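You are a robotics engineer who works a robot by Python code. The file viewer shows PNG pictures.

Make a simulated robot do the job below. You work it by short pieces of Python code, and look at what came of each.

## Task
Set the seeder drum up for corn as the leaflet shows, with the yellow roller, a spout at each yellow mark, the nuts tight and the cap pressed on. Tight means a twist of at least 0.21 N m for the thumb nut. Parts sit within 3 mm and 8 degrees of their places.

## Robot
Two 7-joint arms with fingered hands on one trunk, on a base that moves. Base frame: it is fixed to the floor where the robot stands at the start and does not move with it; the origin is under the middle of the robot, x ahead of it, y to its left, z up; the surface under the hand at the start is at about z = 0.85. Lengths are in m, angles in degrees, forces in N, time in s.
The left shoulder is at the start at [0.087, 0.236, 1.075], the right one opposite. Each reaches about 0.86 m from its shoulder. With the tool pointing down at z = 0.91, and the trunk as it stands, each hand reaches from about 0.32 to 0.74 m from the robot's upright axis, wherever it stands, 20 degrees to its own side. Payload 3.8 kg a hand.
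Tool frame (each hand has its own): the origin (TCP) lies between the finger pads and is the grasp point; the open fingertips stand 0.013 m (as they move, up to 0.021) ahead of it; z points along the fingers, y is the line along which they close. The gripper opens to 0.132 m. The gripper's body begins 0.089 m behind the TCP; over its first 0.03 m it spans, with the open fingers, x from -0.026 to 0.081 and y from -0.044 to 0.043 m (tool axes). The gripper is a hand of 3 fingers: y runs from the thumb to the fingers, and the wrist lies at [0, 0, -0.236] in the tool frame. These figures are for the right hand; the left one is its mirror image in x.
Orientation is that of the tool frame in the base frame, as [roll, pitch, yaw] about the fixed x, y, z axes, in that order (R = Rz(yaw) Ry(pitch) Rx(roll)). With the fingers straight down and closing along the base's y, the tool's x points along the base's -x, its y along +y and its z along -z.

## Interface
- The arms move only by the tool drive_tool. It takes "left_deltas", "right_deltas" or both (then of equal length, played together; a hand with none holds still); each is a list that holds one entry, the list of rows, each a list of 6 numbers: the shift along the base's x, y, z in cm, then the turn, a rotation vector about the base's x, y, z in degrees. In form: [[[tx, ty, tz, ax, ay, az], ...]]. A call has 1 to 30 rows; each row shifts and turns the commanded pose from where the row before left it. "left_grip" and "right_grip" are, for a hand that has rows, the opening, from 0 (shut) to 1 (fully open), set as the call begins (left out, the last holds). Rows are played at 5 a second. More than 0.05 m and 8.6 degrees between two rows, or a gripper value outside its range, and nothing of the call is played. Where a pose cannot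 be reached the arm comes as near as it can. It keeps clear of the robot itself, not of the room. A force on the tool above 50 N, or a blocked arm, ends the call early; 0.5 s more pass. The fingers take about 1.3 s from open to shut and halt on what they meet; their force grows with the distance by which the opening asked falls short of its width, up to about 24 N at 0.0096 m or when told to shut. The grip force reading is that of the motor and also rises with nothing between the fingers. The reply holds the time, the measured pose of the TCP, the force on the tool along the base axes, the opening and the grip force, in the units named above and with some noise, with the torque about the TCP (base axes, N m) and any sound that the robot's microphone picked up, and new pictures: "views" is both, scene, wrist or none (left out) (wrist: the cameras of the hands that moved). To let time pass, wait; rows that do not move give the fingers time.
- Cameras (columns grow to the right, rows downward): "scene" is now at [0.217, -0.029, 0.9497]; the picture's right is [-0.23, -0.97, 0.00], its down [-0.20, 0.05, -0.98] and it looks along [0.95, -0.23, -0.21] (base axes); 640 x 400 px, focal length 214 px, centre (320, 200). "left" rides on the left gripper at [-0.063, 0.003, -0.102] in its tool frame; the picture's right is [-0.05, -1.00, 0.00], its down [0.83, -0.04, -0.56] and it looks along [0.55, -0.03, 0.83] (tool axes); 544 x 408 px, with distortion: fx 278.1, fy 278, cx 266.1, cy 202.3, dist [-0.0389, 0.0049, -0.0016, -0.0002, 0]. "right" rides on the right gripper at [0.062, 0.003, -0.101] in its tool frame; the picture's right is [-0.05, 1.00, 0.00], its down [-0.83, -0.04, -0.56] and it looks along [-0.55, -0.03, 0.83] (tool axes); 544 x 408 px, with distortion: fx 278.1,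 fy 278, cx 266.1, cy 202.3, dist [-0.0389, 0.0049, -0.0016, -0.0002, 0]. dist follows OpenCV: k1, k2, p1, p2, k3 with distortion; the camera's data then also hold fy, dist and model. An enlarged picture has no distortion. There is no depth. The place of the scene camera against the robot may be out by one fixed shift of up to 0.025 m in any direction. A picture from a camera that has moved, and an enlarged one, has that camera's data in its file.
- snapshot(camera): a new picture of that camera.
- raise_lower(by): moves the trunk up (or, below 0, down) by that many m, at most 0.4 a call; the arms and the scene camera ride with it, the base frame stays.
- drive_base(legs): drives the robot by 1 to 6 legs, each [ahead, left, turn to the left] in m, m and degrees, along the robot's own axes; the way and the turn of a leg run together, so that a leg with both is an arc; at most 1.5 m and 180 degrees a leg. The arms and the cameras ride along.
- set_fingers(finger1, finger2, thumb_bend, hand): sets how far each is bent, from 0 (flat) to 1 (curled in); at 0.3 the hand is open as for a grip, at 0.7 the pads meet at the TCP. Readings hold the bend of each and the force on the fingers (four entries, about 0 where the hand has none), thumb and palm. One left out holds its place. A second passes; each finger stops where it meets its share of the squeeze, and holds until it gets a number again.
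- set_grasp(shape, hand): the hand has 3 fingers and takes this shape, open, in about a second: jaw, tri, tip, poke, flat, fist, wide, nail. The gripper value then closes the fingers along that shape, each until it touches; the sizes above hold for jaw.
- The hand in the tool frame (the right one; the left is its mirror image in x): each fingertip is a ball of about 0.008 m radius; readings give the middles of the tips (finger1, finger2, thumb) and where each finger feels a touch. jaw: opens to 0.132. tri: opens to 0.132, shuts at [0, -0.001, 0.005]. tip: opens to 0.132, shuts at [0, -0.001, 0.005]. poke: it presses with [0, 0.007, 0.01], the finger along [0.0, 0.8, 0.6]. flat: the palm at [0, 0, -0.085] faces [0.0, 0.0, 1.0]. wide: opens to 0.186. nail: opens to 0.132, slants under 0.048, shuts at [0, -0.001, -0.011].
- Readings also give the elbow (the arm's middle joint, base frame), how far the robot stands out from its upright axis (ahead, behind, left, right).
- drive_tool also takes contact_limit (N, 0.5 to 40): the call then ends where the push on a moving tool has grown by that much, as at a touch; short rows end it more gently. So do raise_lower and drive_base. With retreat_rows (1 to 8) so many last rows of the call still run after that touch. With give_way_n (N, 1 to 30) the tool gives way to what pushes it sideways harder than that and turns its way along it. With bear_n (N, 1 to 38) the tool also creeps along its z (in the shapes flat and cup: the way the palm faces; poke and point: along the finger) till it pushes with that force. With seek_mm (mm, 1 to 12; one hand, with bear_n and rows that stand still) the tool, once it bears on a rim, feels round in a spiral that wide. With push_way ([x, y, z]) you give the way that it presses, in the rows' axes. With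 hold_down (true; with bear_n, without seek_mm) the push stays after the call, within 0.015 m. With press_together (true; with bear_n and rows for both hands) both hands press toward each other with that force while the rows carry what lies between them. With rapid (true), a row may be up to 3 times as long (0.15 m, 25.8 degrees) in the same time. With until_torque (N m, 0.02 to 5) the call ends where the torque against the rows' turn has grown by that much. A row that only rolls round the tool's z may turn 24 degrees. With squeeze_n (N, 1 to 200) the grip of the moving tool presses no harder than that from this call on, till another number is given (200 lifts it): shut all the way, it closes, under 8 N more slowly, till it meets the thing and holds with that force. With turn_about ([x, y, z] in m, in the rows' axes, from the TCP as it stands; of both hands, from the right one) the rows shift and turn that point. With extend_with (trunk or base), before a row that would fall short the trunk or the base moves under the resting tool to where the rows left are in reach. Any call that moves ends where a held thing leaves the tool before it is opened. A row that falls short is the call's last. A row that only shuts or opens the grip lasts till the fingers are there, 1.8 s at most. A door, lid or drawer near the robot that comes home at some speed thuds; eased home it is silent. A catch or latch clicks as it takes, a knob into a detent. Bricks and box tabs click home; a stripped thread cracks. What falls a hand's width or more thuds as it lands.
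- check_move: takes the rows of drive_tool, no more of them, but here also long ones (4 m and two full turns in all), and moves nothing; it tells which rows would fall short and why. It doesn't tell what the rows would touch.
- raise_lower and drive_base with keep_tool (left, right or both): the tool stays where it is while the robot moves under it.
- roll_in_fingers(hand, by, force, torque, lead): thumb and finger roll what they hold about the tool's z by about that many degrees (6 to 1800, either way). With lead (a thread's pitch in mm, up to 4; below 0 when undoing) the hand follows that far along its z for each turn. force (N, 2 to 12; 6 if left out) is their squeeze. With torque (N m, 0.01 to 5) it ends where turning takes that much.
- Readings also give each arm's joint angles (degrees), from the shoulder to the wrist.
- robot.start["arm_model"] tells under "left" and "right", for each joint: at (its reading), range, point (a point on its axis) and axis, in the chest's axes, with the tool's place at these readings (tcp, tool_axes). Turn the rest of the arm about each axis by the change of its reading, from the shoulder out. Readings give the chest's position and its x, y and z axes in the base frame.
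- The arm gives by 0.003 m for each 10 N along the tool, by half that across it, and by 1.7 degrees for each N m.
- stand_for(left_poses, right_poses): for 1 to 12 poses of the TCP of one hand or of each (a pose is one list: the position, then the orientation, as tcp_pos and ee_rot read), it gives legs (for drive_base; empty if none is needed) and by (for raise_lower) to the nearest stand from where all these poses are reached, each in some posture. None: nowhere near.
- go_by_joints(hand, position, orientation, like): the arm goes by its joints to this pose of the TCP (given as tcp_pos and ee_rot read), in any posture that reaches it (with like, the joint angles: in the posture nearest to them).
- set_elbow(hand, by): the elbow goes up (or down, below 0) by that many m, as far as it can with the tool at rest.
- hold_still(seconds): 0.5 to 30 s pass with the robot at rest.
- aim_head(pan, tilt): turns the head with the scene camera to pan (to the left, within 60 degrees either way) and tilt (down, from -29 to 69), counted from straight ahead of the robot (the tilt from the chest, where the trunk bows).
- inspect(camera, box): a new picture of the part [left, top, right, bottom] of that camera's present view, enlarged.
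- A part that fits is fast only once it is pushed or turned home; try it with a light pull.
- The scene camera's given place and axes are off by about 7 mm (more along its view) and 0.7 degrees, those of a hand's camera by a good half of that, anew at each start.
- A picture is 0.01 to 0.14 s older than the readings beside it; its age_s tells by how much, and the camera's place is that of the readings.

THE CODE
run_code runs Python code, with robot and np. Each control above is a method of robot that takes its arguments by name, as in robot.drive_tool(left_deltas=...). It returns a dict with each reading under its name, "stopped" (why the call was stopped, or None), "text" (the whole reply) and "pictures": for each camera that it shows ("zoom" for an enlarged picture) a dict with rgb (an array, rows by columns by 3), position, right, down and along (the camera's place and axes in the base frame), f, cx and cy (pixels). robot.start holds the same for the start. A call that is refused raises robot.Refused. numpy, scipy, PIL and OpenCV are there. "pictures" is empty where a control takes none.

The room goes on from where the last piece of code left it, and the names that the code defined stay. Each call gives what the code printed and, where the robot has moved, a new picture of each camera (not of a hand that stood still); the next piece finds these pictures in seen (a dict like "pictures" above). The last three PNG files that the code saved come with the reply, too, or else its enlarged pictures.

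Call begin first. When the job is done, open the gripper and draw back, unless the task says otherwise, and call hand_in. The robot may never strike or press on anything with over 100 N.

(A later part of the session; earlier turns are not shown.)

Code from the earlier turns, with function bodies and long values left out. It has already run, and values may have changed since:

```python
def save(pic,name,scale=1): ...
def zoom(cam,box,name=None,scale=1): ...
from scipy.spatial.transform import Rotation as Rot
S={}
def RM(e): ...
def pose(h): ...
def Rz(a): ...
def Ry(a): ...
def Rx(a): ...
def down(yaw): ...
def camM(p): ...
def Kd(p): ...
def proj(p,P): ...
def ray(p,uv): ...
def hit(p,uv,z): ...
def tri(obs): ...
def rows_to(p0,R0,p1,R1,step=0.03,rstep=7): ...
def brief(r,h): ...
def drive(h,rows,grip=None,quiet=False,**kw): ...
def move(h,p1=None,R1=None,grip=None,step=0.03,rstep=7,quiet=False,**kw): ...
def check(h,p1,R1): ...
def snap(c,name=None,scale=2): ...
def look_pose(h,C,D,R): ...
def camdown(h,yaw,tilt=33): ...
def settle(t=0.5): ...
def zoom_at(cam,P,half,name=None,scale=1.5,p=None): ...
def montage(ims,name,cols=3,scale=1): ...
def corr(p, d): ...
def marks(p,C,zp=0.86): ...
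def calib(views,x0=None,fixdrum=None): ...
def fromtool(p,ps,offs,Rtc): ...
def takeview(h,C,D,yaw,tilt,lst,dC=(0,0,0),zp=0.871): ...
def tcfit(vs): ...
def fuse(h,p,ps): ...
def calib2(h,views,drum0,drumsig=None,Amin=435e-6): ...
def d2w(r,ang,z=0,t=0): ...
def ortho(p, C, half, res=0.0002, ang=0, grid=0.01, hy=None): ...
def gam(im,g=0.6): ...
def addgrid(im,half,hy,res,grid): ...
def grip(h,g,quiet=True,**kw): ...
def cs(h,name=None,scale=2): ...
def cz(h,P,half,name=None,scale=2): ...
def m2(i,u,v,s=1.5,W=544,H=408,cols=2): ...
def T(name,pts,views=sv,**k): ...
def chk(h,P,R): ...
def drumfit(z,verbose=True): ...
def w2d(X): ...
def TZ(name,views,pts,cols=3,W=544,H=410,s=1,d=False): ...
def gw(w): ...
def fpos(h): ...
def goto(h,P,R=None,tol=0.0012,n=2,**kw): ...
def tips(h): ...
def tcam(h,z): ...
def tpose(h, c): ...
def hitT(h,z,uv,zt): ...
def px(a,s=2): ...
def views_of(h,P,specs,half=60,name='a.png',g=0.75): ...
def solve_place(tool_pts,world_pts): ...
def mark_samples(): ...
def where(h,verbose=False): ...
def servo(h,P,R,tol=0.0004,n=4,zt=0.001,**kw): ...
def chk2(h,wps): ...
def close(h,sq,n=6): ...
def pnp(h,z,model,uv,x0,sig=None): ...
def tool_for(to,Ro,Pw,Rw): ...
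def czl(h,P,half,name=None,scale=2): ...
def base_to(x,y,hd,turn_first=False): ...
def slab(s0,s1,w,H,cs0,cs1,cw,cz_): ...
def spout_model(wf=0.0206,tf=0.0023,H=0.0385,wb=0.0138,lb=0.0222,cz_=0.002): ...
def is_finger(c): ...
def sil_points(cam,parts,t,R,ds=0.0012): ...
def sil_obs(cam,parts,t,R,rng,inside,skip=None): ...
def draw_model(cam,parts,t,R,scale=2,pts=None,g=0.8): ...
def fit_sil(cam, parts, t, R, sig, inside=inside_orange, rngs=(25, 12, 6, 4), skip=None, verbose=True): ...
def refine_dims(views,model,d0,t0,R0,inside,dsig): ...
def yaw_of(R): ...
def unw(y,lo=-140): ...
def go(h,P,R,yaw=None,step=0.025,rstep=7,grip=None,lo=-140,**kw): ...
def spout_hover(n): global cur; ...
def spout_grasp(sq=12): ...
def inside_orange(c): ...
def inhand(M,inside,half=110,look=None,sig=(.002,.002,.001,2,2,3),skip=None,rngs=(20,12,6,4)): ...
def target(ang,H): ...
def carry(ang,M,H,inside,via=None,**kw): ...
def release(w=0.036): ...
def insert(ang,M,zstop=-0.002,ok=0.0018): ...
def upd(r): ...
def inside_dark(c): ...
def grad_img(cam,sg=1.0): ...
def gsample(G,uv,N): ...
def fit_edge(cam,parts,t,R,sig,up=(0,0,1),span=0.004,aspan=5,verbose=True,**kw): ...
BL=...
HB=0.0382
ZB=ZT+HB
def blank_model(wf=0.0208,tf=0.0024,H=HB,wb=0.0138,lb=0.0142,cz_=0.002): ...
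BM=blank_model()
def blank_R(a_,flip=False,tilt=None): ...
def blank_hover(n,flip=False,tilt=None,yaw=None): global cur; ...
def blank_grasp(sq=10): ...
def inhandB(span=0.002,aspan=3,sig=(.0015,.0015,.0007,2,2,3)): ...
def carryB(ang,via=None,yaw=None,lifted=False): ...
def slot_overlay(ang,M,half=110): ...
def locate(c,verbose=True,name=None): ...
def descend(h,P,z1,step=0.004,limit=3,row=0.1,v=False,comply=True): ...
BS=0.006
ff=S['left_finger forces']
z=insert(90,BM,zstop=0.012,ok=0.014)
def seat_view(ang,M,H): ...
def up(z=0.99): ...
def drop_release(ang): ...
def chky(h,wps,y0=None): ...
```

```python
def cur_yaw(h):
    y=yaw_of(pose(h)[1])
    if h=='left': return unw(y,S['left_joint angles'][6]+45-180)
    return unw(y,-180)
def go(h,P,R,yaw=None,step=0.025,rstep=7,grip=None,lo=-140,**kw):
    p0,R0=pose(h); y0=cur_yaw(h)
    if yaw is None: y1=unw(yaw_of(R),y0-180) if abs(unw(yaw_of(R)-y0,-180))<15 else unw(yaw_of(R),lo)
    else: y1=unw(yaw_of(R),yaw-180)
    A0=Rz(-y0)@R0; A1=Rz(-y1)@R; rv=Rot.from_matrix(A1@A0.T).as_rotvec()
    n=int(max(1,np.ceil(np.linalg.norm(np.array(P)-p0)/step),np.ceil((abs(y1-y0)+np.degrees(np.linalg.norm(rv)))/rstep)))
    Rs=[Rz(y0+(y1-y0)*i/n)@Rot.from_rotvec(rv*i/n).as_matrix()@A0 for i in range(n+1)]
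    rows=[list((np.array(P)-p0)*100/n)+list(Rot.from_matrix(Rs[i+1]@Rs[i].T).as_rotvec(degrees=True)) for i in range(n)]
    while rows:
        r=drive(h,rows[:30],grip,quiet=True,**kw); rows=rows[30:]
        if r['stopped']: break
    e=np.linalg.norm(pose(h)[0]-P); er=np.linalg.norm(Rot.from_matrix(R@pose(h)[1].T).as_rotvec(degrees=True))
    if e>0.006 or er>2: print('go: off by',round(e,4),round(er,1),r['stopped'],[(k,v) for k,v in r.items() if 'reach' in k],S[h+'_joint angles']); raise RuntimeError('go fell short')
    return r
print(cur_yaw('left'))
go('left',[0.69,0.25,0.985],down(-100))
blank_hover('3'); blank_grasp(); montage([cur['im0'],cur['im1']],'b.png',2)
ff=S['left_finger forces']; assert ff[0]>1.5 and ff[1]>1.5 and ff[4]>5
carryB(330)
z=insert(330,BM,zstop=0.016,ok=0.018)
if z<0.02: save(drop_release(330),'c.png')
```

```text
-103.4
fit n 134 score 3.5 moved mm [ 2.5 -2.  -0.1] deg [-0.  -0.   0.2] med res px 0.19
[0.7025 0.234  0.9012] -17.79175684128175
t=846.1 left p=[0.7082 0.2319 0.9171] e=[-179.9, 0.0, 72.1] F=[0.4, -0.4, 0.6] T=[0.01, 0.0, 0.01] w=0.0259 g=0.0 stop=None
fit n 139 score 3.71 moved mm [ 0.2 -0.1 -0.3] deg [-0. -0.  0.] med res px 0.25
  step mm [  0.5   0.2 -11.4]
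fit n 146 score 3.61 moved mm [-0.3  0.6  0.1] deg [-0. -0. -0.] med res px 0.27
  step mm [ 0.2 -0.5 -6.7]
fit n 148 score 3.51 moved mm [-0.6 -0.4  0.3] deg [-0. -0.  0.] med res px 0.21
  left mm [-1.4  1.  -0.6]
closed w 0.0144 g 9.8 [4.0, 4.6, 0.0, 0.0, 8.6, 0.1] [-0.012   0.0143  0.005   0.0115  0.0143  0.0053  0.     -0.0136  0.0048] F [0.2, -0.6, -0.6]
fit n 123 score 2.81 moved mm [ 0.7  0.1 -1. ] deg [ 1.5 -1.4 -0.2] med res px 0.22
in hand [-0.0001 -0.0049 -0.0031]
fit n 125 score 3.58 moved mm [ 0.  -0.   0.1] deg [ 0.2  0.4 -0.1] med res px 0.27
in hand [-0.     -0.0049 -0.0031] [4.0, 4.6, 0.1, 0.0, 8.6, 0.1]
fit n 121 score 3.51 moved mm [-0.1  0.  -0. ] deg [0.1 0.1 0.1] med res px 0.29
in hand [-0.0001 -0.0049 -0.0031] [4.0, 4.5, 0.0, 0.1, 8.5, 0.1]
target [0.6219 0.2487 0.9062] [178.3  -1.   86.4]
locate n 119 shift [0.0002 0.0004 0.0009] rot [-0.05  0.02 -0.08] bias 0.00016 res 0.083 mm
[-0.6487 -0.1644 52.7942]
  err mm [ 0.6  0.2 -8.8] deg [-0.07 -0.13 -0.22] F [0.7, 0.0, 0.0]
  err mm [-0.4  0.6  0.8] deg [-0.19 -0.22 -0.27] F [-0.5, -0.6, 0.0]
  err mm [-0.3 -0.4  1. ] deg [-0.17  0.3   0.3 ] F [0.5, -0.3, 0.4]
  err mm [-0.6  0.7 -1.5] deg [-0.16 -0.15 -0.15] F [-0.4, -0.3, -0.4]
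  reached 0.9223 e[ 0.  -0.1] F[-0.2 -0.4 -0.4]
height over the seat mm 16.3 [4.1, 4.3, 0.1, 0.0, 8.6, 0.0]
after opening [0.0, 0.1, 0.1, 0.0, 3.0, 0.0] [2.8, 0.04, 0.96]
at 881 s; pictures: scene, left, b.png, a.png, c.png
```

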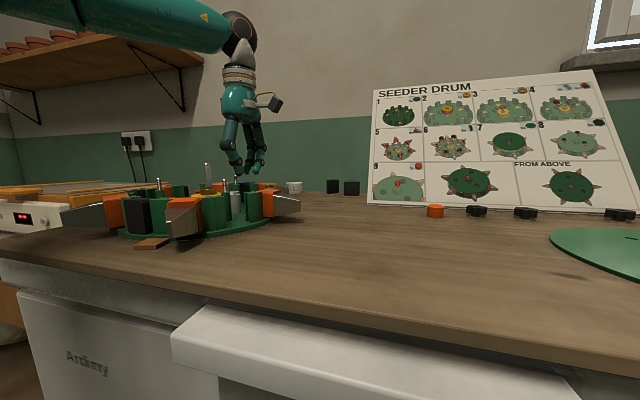

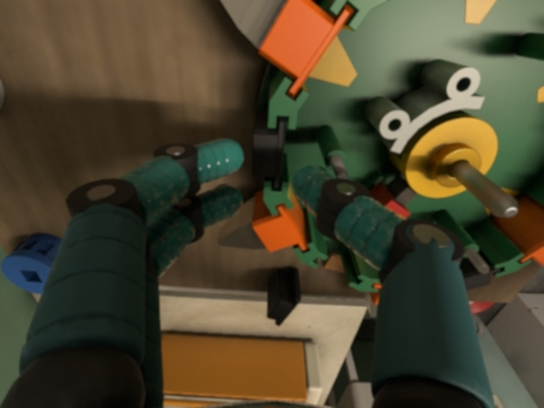

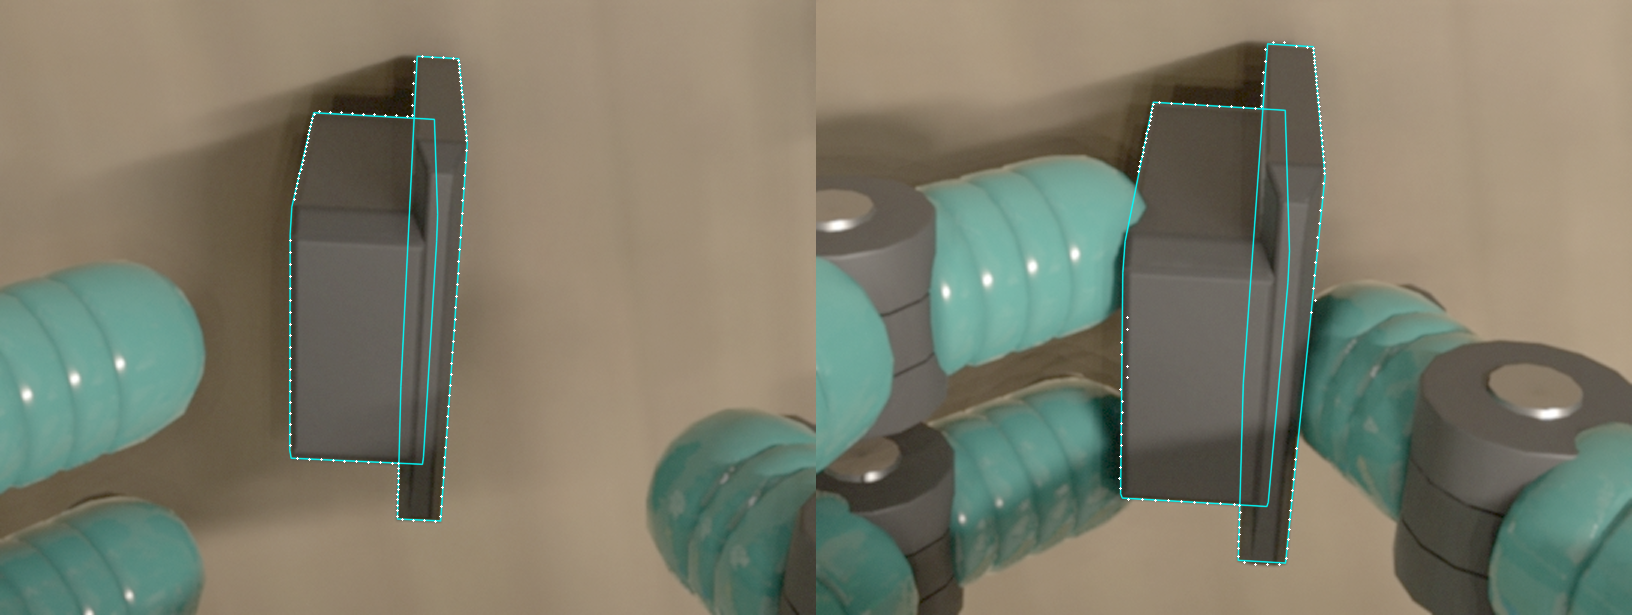

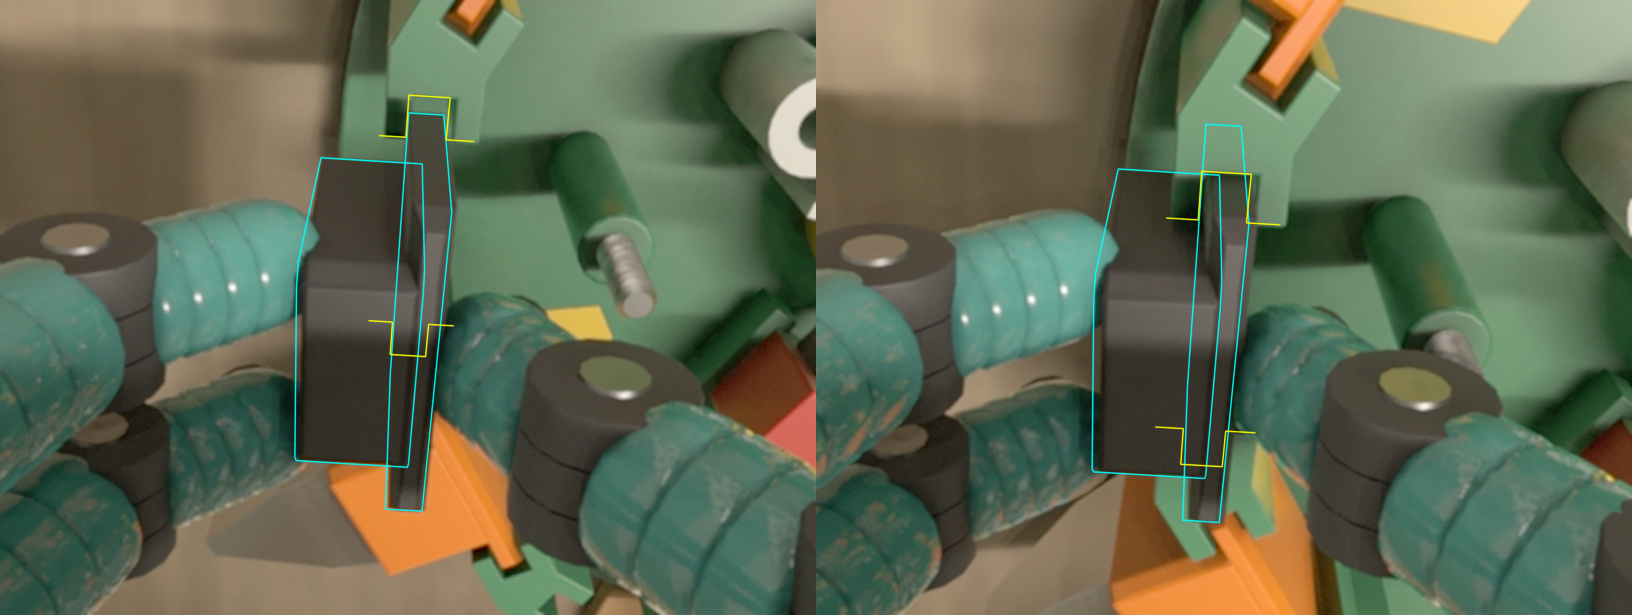

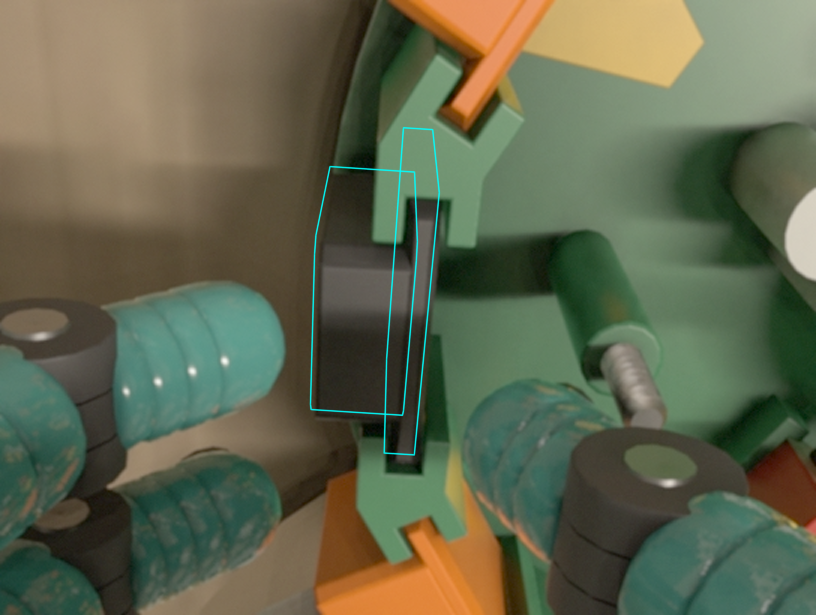

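```python
up()
go('left',[0.60,0.33,0.99],down(90)); 
blank_hover('6',yaw=245); blank_grasp(); montage([cur['im0'],cur['im1']],'b.png',2)
ff=S['left_finger forces']; assert ff[0]>1.5 and ff[1]>1.5 and ff[4]>5
carryB(210,yaw=146)
z=insert(210,BM,zstop=0.018,ok=0.020)
if z<0.022: save(drop_release(210),'c.png')
```

```text
fit n 136 score 3.47 moved mm [-1.   1.1  0.3] deg [-0.  -0.   1.1] med res px 0.25
[0.605  0.4021 0.9012] -23.92320118007393
t=898.5 left p=[0.6109 0.3996 0.9163] e=[-179.9, -0.1, 66.2] F=[0.2, 0.0, -0.2] T=[-0.01, 0.01, 0.0] w=0.0249 g=0.1 stop=None
fit n 141 score 3.47 moved mm [0.2 0.7 0.1] deg [-0.  -0.  -0.2] med res px 0.32
  step mm [  0.5   0.6 -10. ]
fit n 148 score 3.34 moved mm [-0.1 -0.3 -0.2] deg [-0. -0. -0.] med res px 0.39
  step mm [-0.2  1.3 -5.6]
fit n 149 score 3.31 moved mm [ 0.5 -0.1 -0.1] deg [-0.  -0.  -0.1] med res px 0.42
  left mm [-0.   0.  -0.8]
closed w 0.0144 g 10.6 [4.1, 4.5, 0.0, 0.0, 8.5, 0.0] [-0.012   0.0152  0.0049  0.0122  0.0145  0.0058 -0.0001 -0.0146  0.0038] F [0.5, -0.1, 0.2]
fit n 112 score 2.54 moved mm [ 0.4  0.9 -0.5] deg [ 1.7 -0.7 -1.3] med res px 0.32
in hand [ 0.0003 -0.0057 -0.0019]
fit n 113 score 3.54 moved mm [ 0.3 -0.   0.3] deg [ 0.2 -0.1  0. ] med res px 0.2
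in hand [ 0.0006 -0.0057 -0.0016] [4.0, 4.6, 0.0, 0.0, 8.6, 0.0]
fit n 111 score 2.57 moved mm [-0.2 -0.3  0. ] deg [-1.1  0.   0.1] med res px 0.21
in hand [ 0.0004 -0.006  -0.0016] [3.9, 4.3, 0.0, 0.1, 8.2, 0.0]
target [0.461  0.168  0.9076] [179.4  -0.9 -34.5]
locate n 174 shift [ 0.0002 -0.0002  0.0004] rot [-0.06  0.02 -0.05] bias 0.0002 res 0.088 mm
[ 1.1342 -1.3612 54.005 ]
  err mm [ -1.1   1.3 -10. ] deg [ 0.87 -0.83 -0.03] F [0.2, -0.3, -0.9]
  err mm [2.1 1.2 0.1] deg [-0.17  0.21  0.  ] F [0.0, -0.4, -0.3]
  err mm [-0.7 -0.3 -0.1] deg [-0.13  0.17 -0.01] F [-1.3, -0.1, 0.0]
  err mm [ 0.3 -0.1  0.9] deg [-0.16  0.16 -0.01] F [1.4, 0.2, -1.1]
  reached 0.9259 e[-0.1  0.3] F[ 0.6  0.4 -0.1]
height over the seat mm 18.3 [4.3, 3.9, 0.1, 0.0, 8.5, 0.0]
after opening [0.1, 0.1, 0.0, 0.1, 0.0, 0.0] [0.1, 0.1, -0.03]
at 932 s; pictures: scene, left, b.png, a.png, c.png
```

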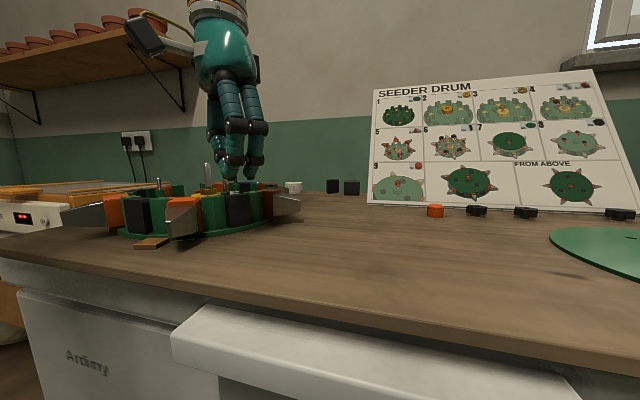

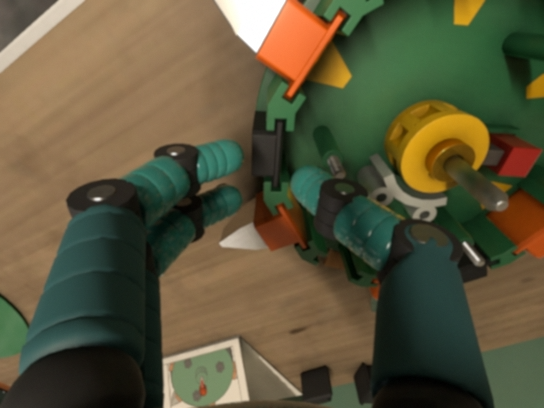

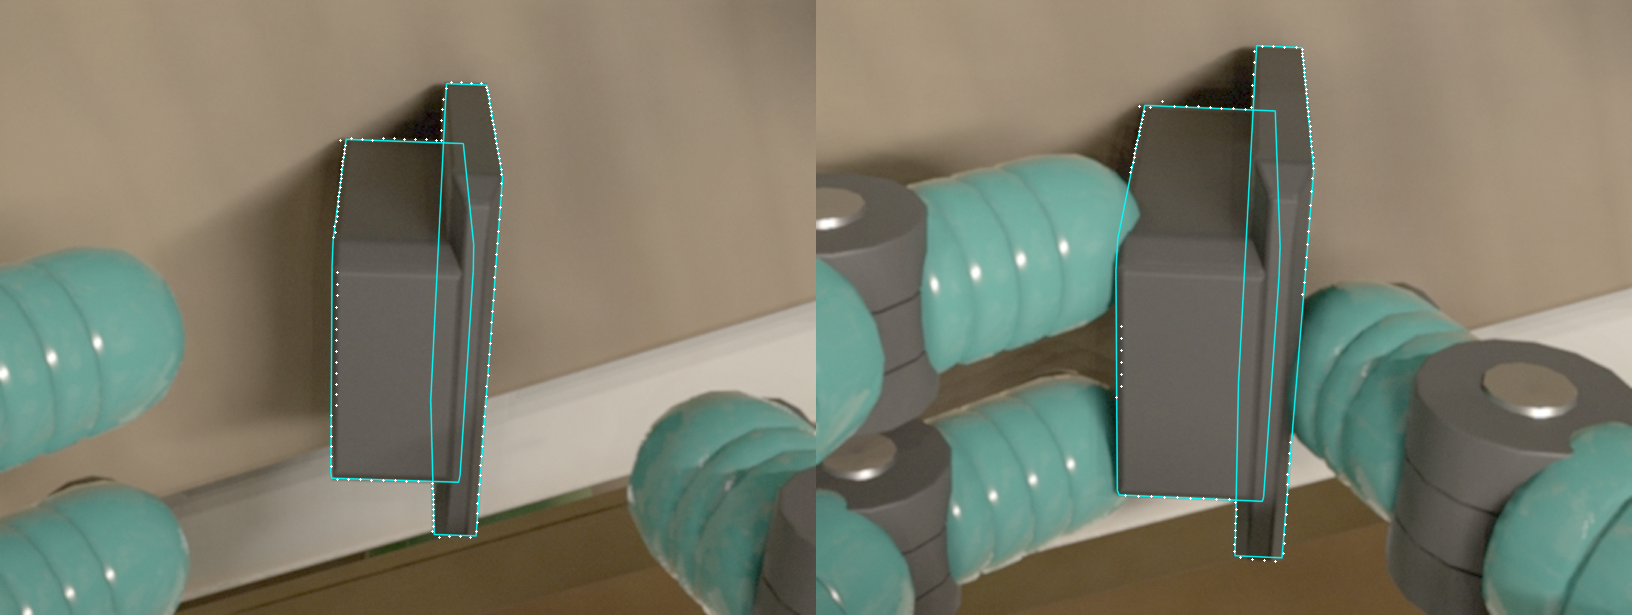

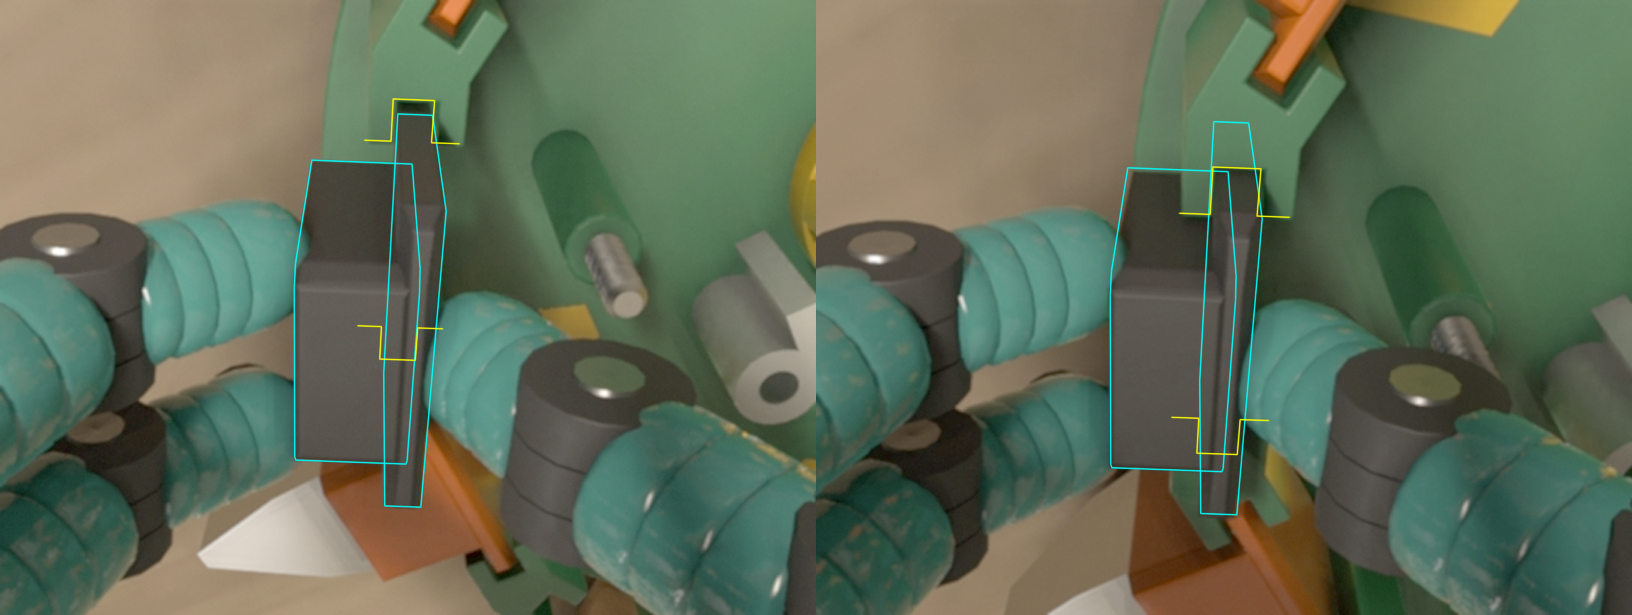

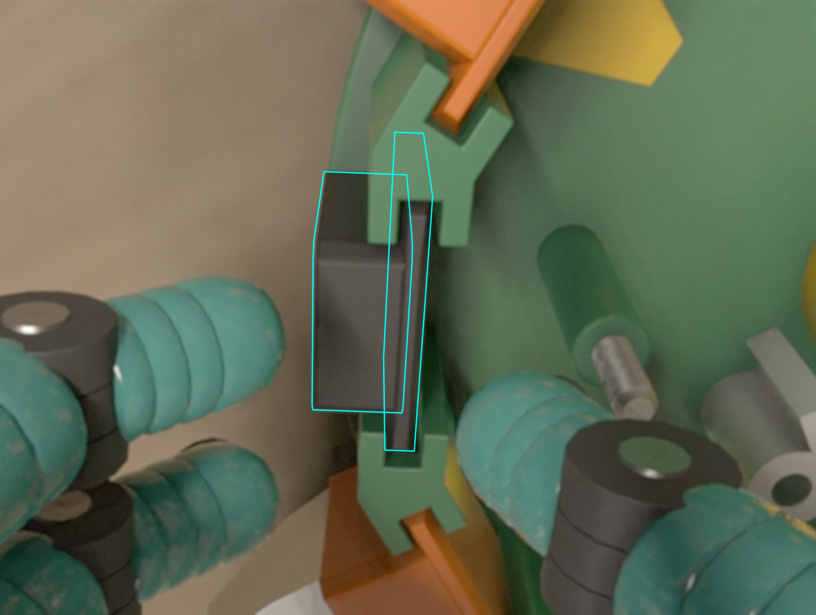

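```python
up(); go('left',[0.42,0.33,1.05],down(26))
base_to(0.058,0.12,-34,turn_first=True)
robot.aim_head(pan=35,tilt=0)
print(S['left_joint angles'])
print(chky('left',[([0.828,0.104,0.985],-37.6),([0.828,0.104,0.899],-37.6),([0.576,0.342,0.99],-33.4),([0.576,0.342,0.906],-33.4)],cur_yaw('left')))
```

```text
None [0.0598, 0.12, -34.1] [0.5625, 0.2413, 1.0495] [0.1726, -0.3293, 1.0789]
[144.7, 113.6, -87.9, 120.4, -62.6, 108.6, -15.8]
(8, 'every row is in reach')
at 945 s; pictures: scene, right, left
```

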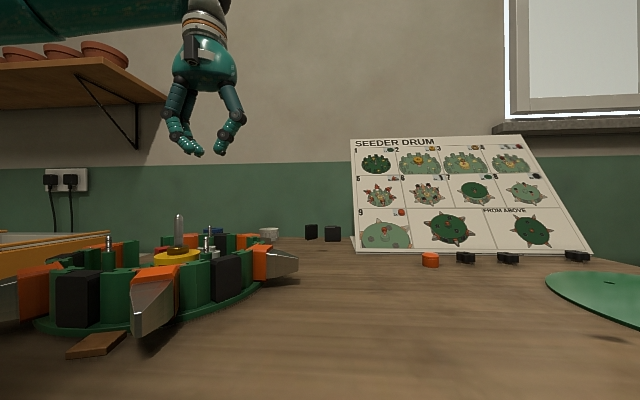

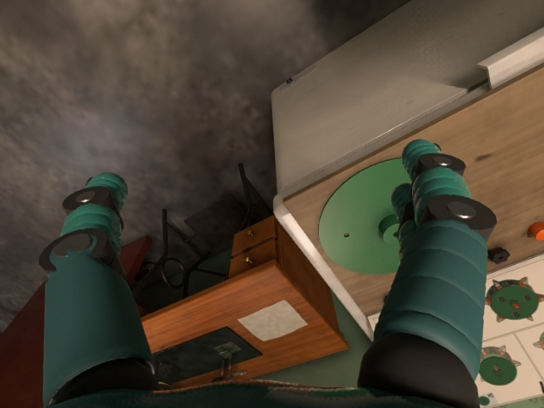

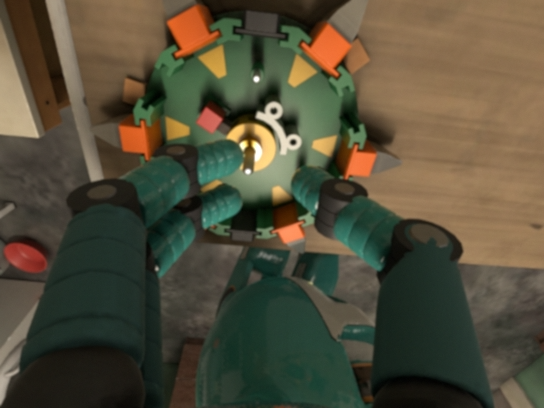

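```python
BL['1']=((0.8239,0.0987),52.4); BL['2']=((0.7903,0.045),2.0)
go('left',[0.74,0.19,1.0],down(-20))
blank_hover('1'); blank_grasp(); montage([cur['im0'],cur['im1']],'b.png',2)
ff=S['left_finger forces']; assert ff[0]>1.5 and ff[1]>1.5 and ff[4]>5
carryB(30)
z=insert(30,BM)
```

```text
fit n 137 score 3.71 moved mm [-1.8 -0.1  0.3] deg [ 0.  -0.   0.1] med res px 0.25
[0.8221 0.0986 0.9012] 52.491293249051296
t=954.2 left p=[0.8262 0.1036 0.9174] e=[179.8, -0.1, 142.5] F=[0.5, 0.0, 0.5] T=[0.03, 0.02, -0.02] w=0.0249 g=0.0 stop=None
fit n 139 score 3.68 moved mm [ 1.  -0.   0.1] deg [ 0.  -0.  -0.1] med res px 0.23
  step mm [  1.   -0.4 -11. ]
fit n 147 score 3.69 moved mm [ 1.   0.2 -0.3] deg [ 0.  -0.  -0.2] med res px 0.31
  step mm [-2.2  0.5 -7. ]
fit n 147 score 3.36 moved mm [ 1.7 -0.3 -0.1] deg [-0.  -0.  -0.3] med res px 0.55
  left mm [ 0.8 -1.1 -0.4]
closed w 0.0126 g 10.2 [4.6, 4.7, 0.0, 0.1, 9.2, 0.1] [-0.0117  0.0145  0.0048  0.0116  0.0135  0.0046 -0.0006 -0.0148  0.0043] F [-0.2, -0.8, 0.7]
fit n 115 score 2.6 moved mm [-1.4  0.5 -0.1] deg [ 1.8 -1.5 -1.1] med res px 0.19
in hand [-0.0003 -0.0056 -0.0019]
fit n 118 score 4.08 moved mm [ 0.2 -0.2  0.5] deg [-0.1  0.5 -0.3] med res px 0.25
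in hand [-0.     -0.0058 -0.0014] [4.6, 5.2, 0.0, 0.0, 9.8, 0.0]
fit n 113 score 2.71 moved mm [-0.3 -0.7  0.1] deg [-1.7  0.4  0.2] med res px 0.37
in hand [-0.0003 -0.0065 -0.0013] [4.2, 4.4, 0.1, 0.1, 8.8, 0.0]
target [0.5764 0.3422 0.9078] [179.7  -0.7 145.2]
locate n 149 shift [-0.0001  0.0003  0.0003] rot [-0.06  0.09 -0.11] bias 0.00012 res 0.078 mm
[-1.5526 -0.7367 54.5408]
  err mm [  1.6   0.8 -10.5] deg [-1.74  0.63 -0.21] F [0.2, -0.8, -0.3]
  err mm [ 1.8 -1.2  1.2] deg [ 0.16 -0.33  0.36] F [-0.7, -0.8, -0.8]
  err mm [-0.5 -0.3  0.3] deg [ 0.2   0.11 -0.16] F [-0.1, -0.3, 0.5]
  err mm [-0.5  0.7  0.3] deg [ 0.16  0.22 -0.11] F [-0.1, -0.2, -0.7]
  stop stopped in row 5 (left hand): the force on the tool changed by as much at [0.576 0.342 0.908] err [ 0.  -0.1 -0.2] F [-0.8, 0.2, 2.2]
height over the seat mm 0.2 [4.9, 3.9, 0.0, 0.0, 9.3, 0.0]
at 993 s; pictures: scene, left, b.png, a.png
```

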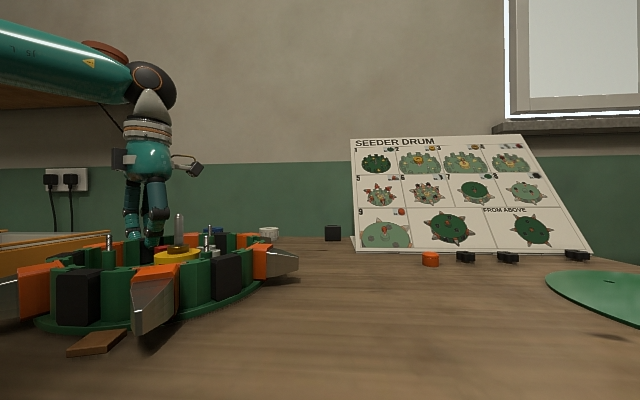

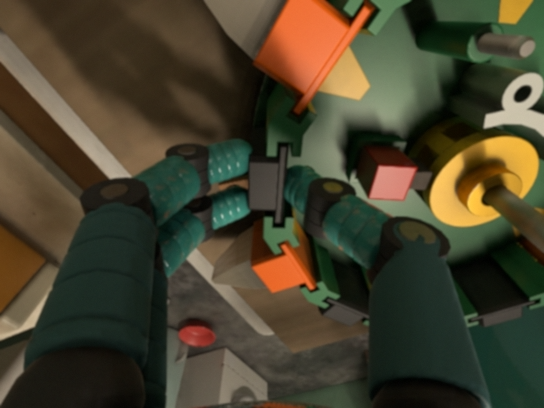

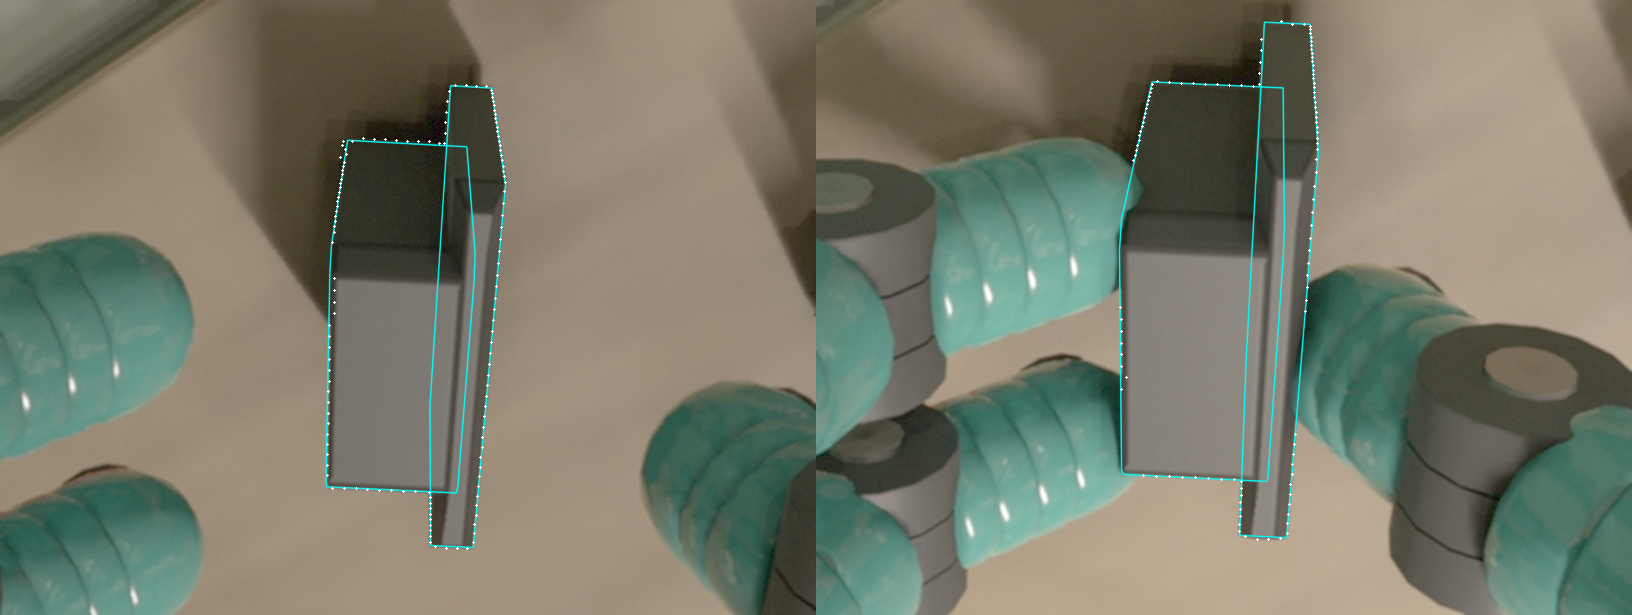

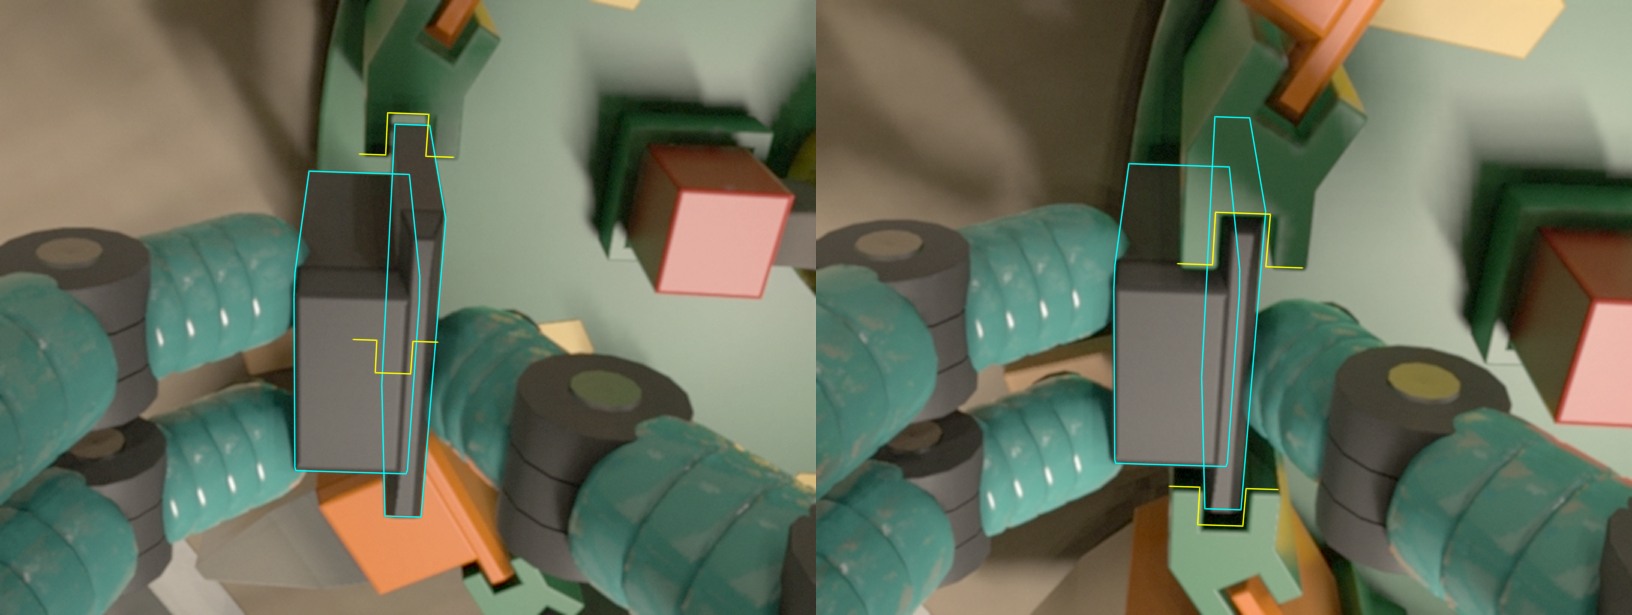

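```python
release(0.024)
TL=Rx(-12); R=blank_R(2.0,True,TL)
print(chk2('left',[([0.70,0.2,0.99],down(30)),([0.796,0.13,0.985],R),([0.796,0.045,0.985],R),([0.796,0.045,0.899],R)]))
go('left',[0.72,0.20,0.99],down(40)); go('left',[0.796,0.13,0.96],R,grip=gw(0.04))
go('left',[0.796,0.085,0.94],R,step=0.01,contact_limit=3); settle()
zoom_at('scene',[0.79,0.04,1.02],110,'a.png',1.5)
```

```text
every row is in reach
at 1006 s; pictures: scene, left, a.png
```

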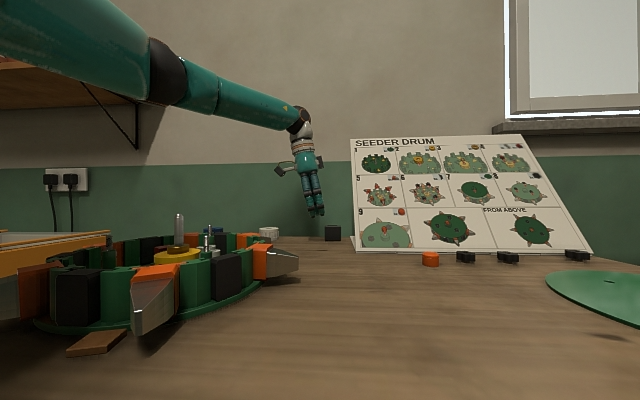

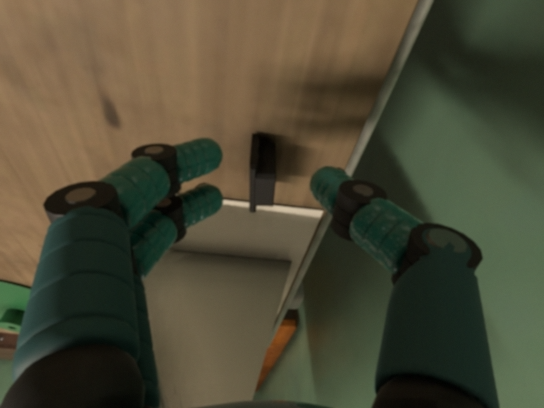

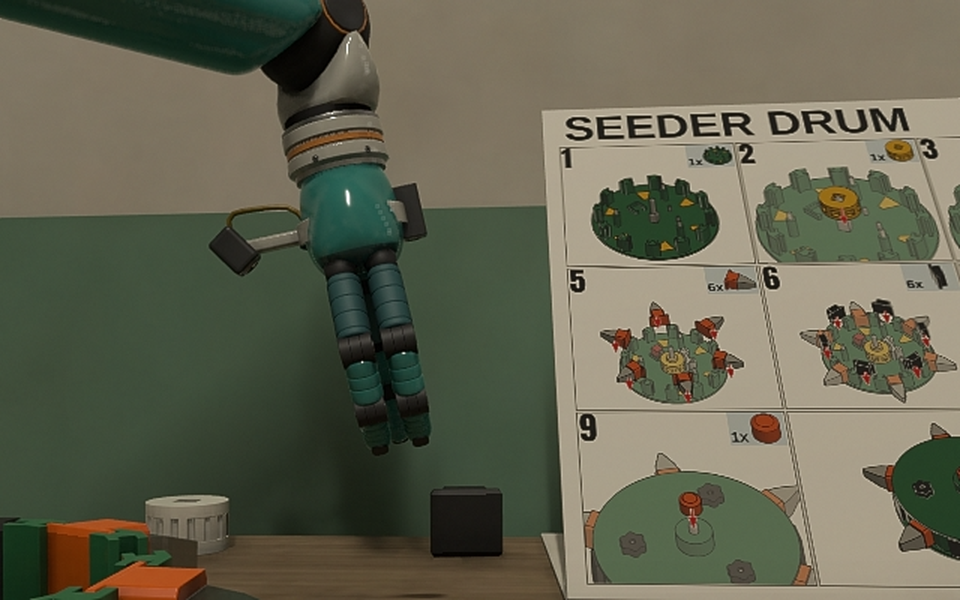

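```python
t=np.r_[BL['2'][0],ZB]; a_=2.0; P=t+Rz(a_)[:,0]*BS
go('left',P+[0,0.001,0.026],R,step=0.01,contact_limit=3); settle()
z=cz('left',t+Rz(a_)[:,0]*0.005-[0,0,0.015],80)
t,Ro,UV=fit_edge(z,BM,t,Rz(a_),[.005,.005,.0005,.01,.01,5],span=0.005,aspan=6)
cur=dict(t=np.r_[t[:2],ZB],a=yaw_of(-Ro),im0=draw_model(z,BM,t,Ro,1.5,UV,0.5),flip=True,tilt=TL); print(cur['t'],cur['a'])
BD=0.003; blank_grasp(); montage([cur['im0'],cur['im1']],'b.png',2)
```

```text
fit n 148 score 3.91 moved mm [ 0.4  0.7 -0.4] deg [ 0.  -0.   0.2] med res px 0.5
[0.7907 0.0457 0.9012] 2.2400991001578583
t=1011.1 left p=[0.7972 0.0451 0.9169] e=[179.5, -12.0, -87.5] F=[0.1, -0.4, 0.0] T=[0.0, 0.01, 0.0] w=0.0259 g=0.1 stop=None
fit n 143 score 3.79 moved mm [ 0.8 -1.3 -0.2] deg [ 0.  -0.   0.1] med res px 0.3
  step mm [  0.8  -0.8 -11.4]
fit n 136 score 3.92 moved mm [ 0.2 -0.3 -0.3] deg [ 0.  -0.   0.2] med res px 0.25
  step mm [ 1.5  0.7 -7.3]
fit n 125 score 3.72 moved mm [ 0.1 -0.2 -0.2] deg [0.  0.  0.2] med res px 0.26
  left mm [-0.6  0.6  0.7]
closed w 0.0124 g 9.8 [4.2, 4.7, 0.0, 0.0, 9.1, 0.0] [-0.0118  0.0134  0.0052  0.0111  0.0124  0.005   0.0005 -0.0161  0.004 ] F [0.1, -0.2, -0.5]
fit n 124 score 3.15 moved mm [ 1.4 -2.2 -0.5] deg [ 0.6 -3.1 -1.4] med res px 0.27
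in hand [ 0.0014  0.0045 -0.0043]
at 1018 s; pictures: scene, left, b.png
```

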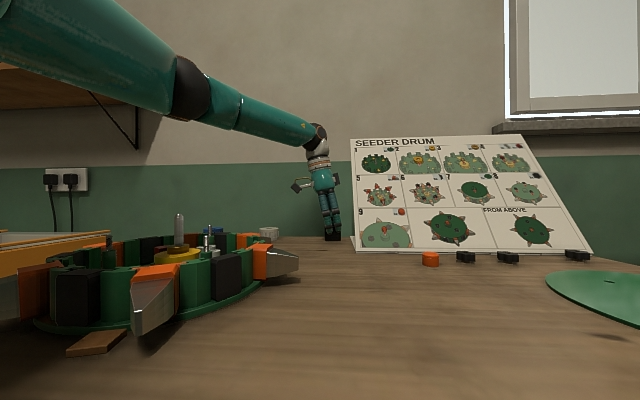

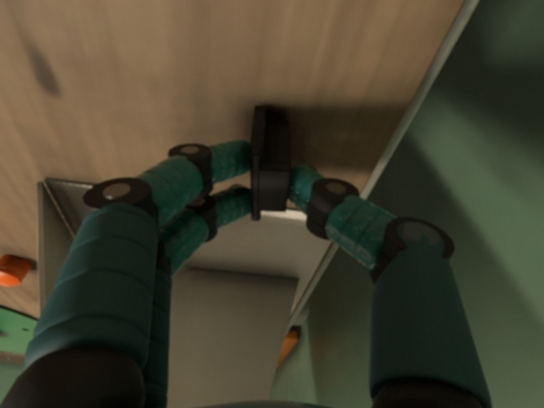

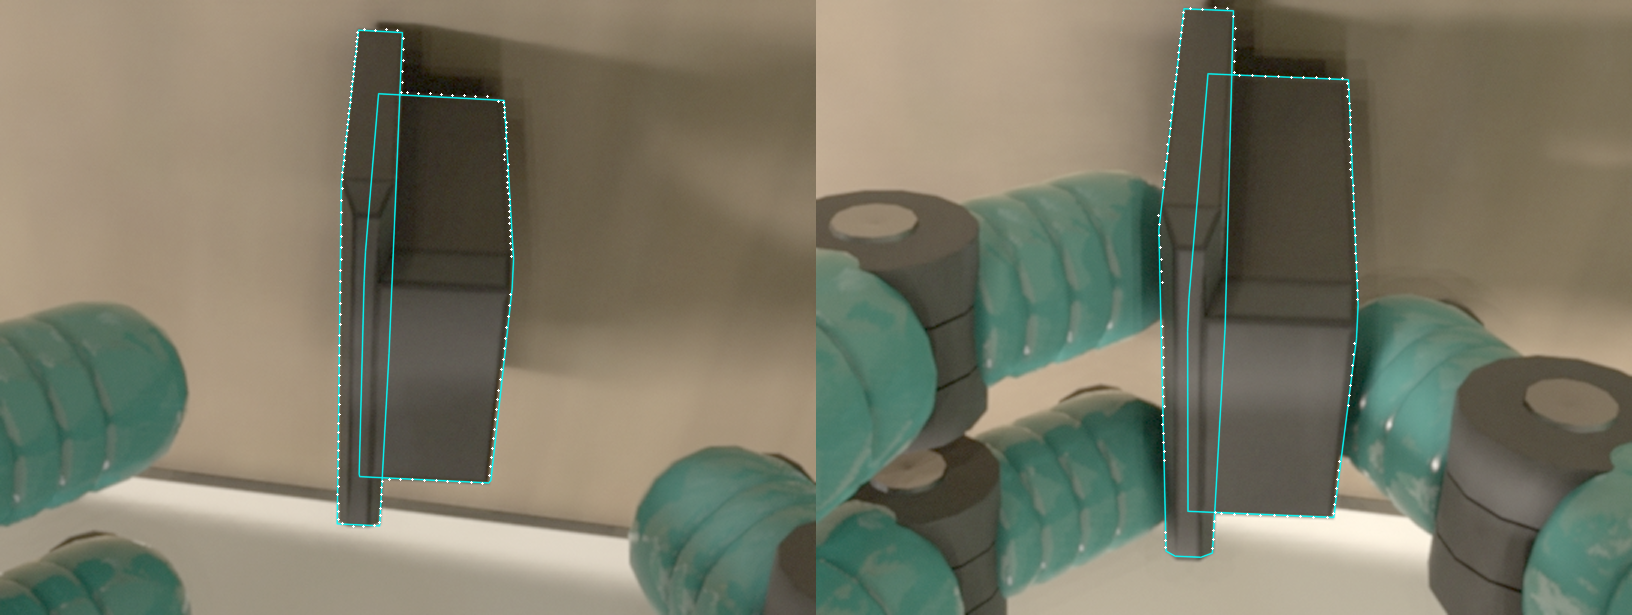

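```python
drive('left',[[0,0.15,0.5,0,0,0]]*4,quiet=True)
p,Rn=pose('left'); go('left',[0.78,0.11,0.96],Rn,step=0.012); go('left',[0.72,0.14,0.995],Rn,step=0.015)
carryB(270,lifted=True); save(cur['im1b'],'b.png')
z=insert(270,BM,zstop=0.020,ok=0.022)
if z<0.026: save(drop_release(270),'c.png')
```

```text
fit n 121 score 4.52 moved mm [ 0.6 -0.   0.5] deg [-0.1 -0.6  0. ] med res px 0.39
in hand [ 0.0019  0.0045 -0.0038] [4.2, 4.6, 0.0, 0.0, 8.9, 0.0]
fit n 111 score 2.9 moved mm [-0.1  0.  -0.3] deg [-0.1 -0.  -0.1] med res px 0.29
in hand [ 0.0019  0.0045 -0.0041] [4.3, 4.8, 0.0, 0.1, 8.9, 0.1]
target [0.5653 0.1631 0.9047] [ 179.2  -15.8 -154.7]
locate n 114 shift [-0.0005  0.      0.0005] rot [-0.    0.1  -0.07] bias 7e-05 res 0.063 mm
[-0.0345 -0.4393 56.0443]
  err mm [  0.1   0.4 -12. ] deg [ 0.31 -0.45 -0.18] F [-0.4, 0.0, -0.6]
  err mm [-0.6  0.2 -0.3] deg [-0.15 -0.01 -0.14] F [-1.3, 0.0, 0.0]
  err mm [-0.8  0.1  1.7] deg [-0.13  0.14 -0.19] F [-1.0, -0.5, 0.1]
  err mm [ 0.1 -0.8 -1.5] deg [-0.13  0.16 -0.19] F [0.4, -0.6, -0.4]
  reached 0.9235 e[ 0.8 -0.4] F[-1.  -0.3  1.4]
height over the seat mm 18.7 [6.1, 4.8, 0.0, 0.0, 9.4, 0.0]
after opening [0.0, 0.0, 0.0, 0.0, 0.0, 0.0] [-0.13, 0.13, -0.03]
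at 1047 s; pictures: scene, left, b.png, a.png, c.png
```

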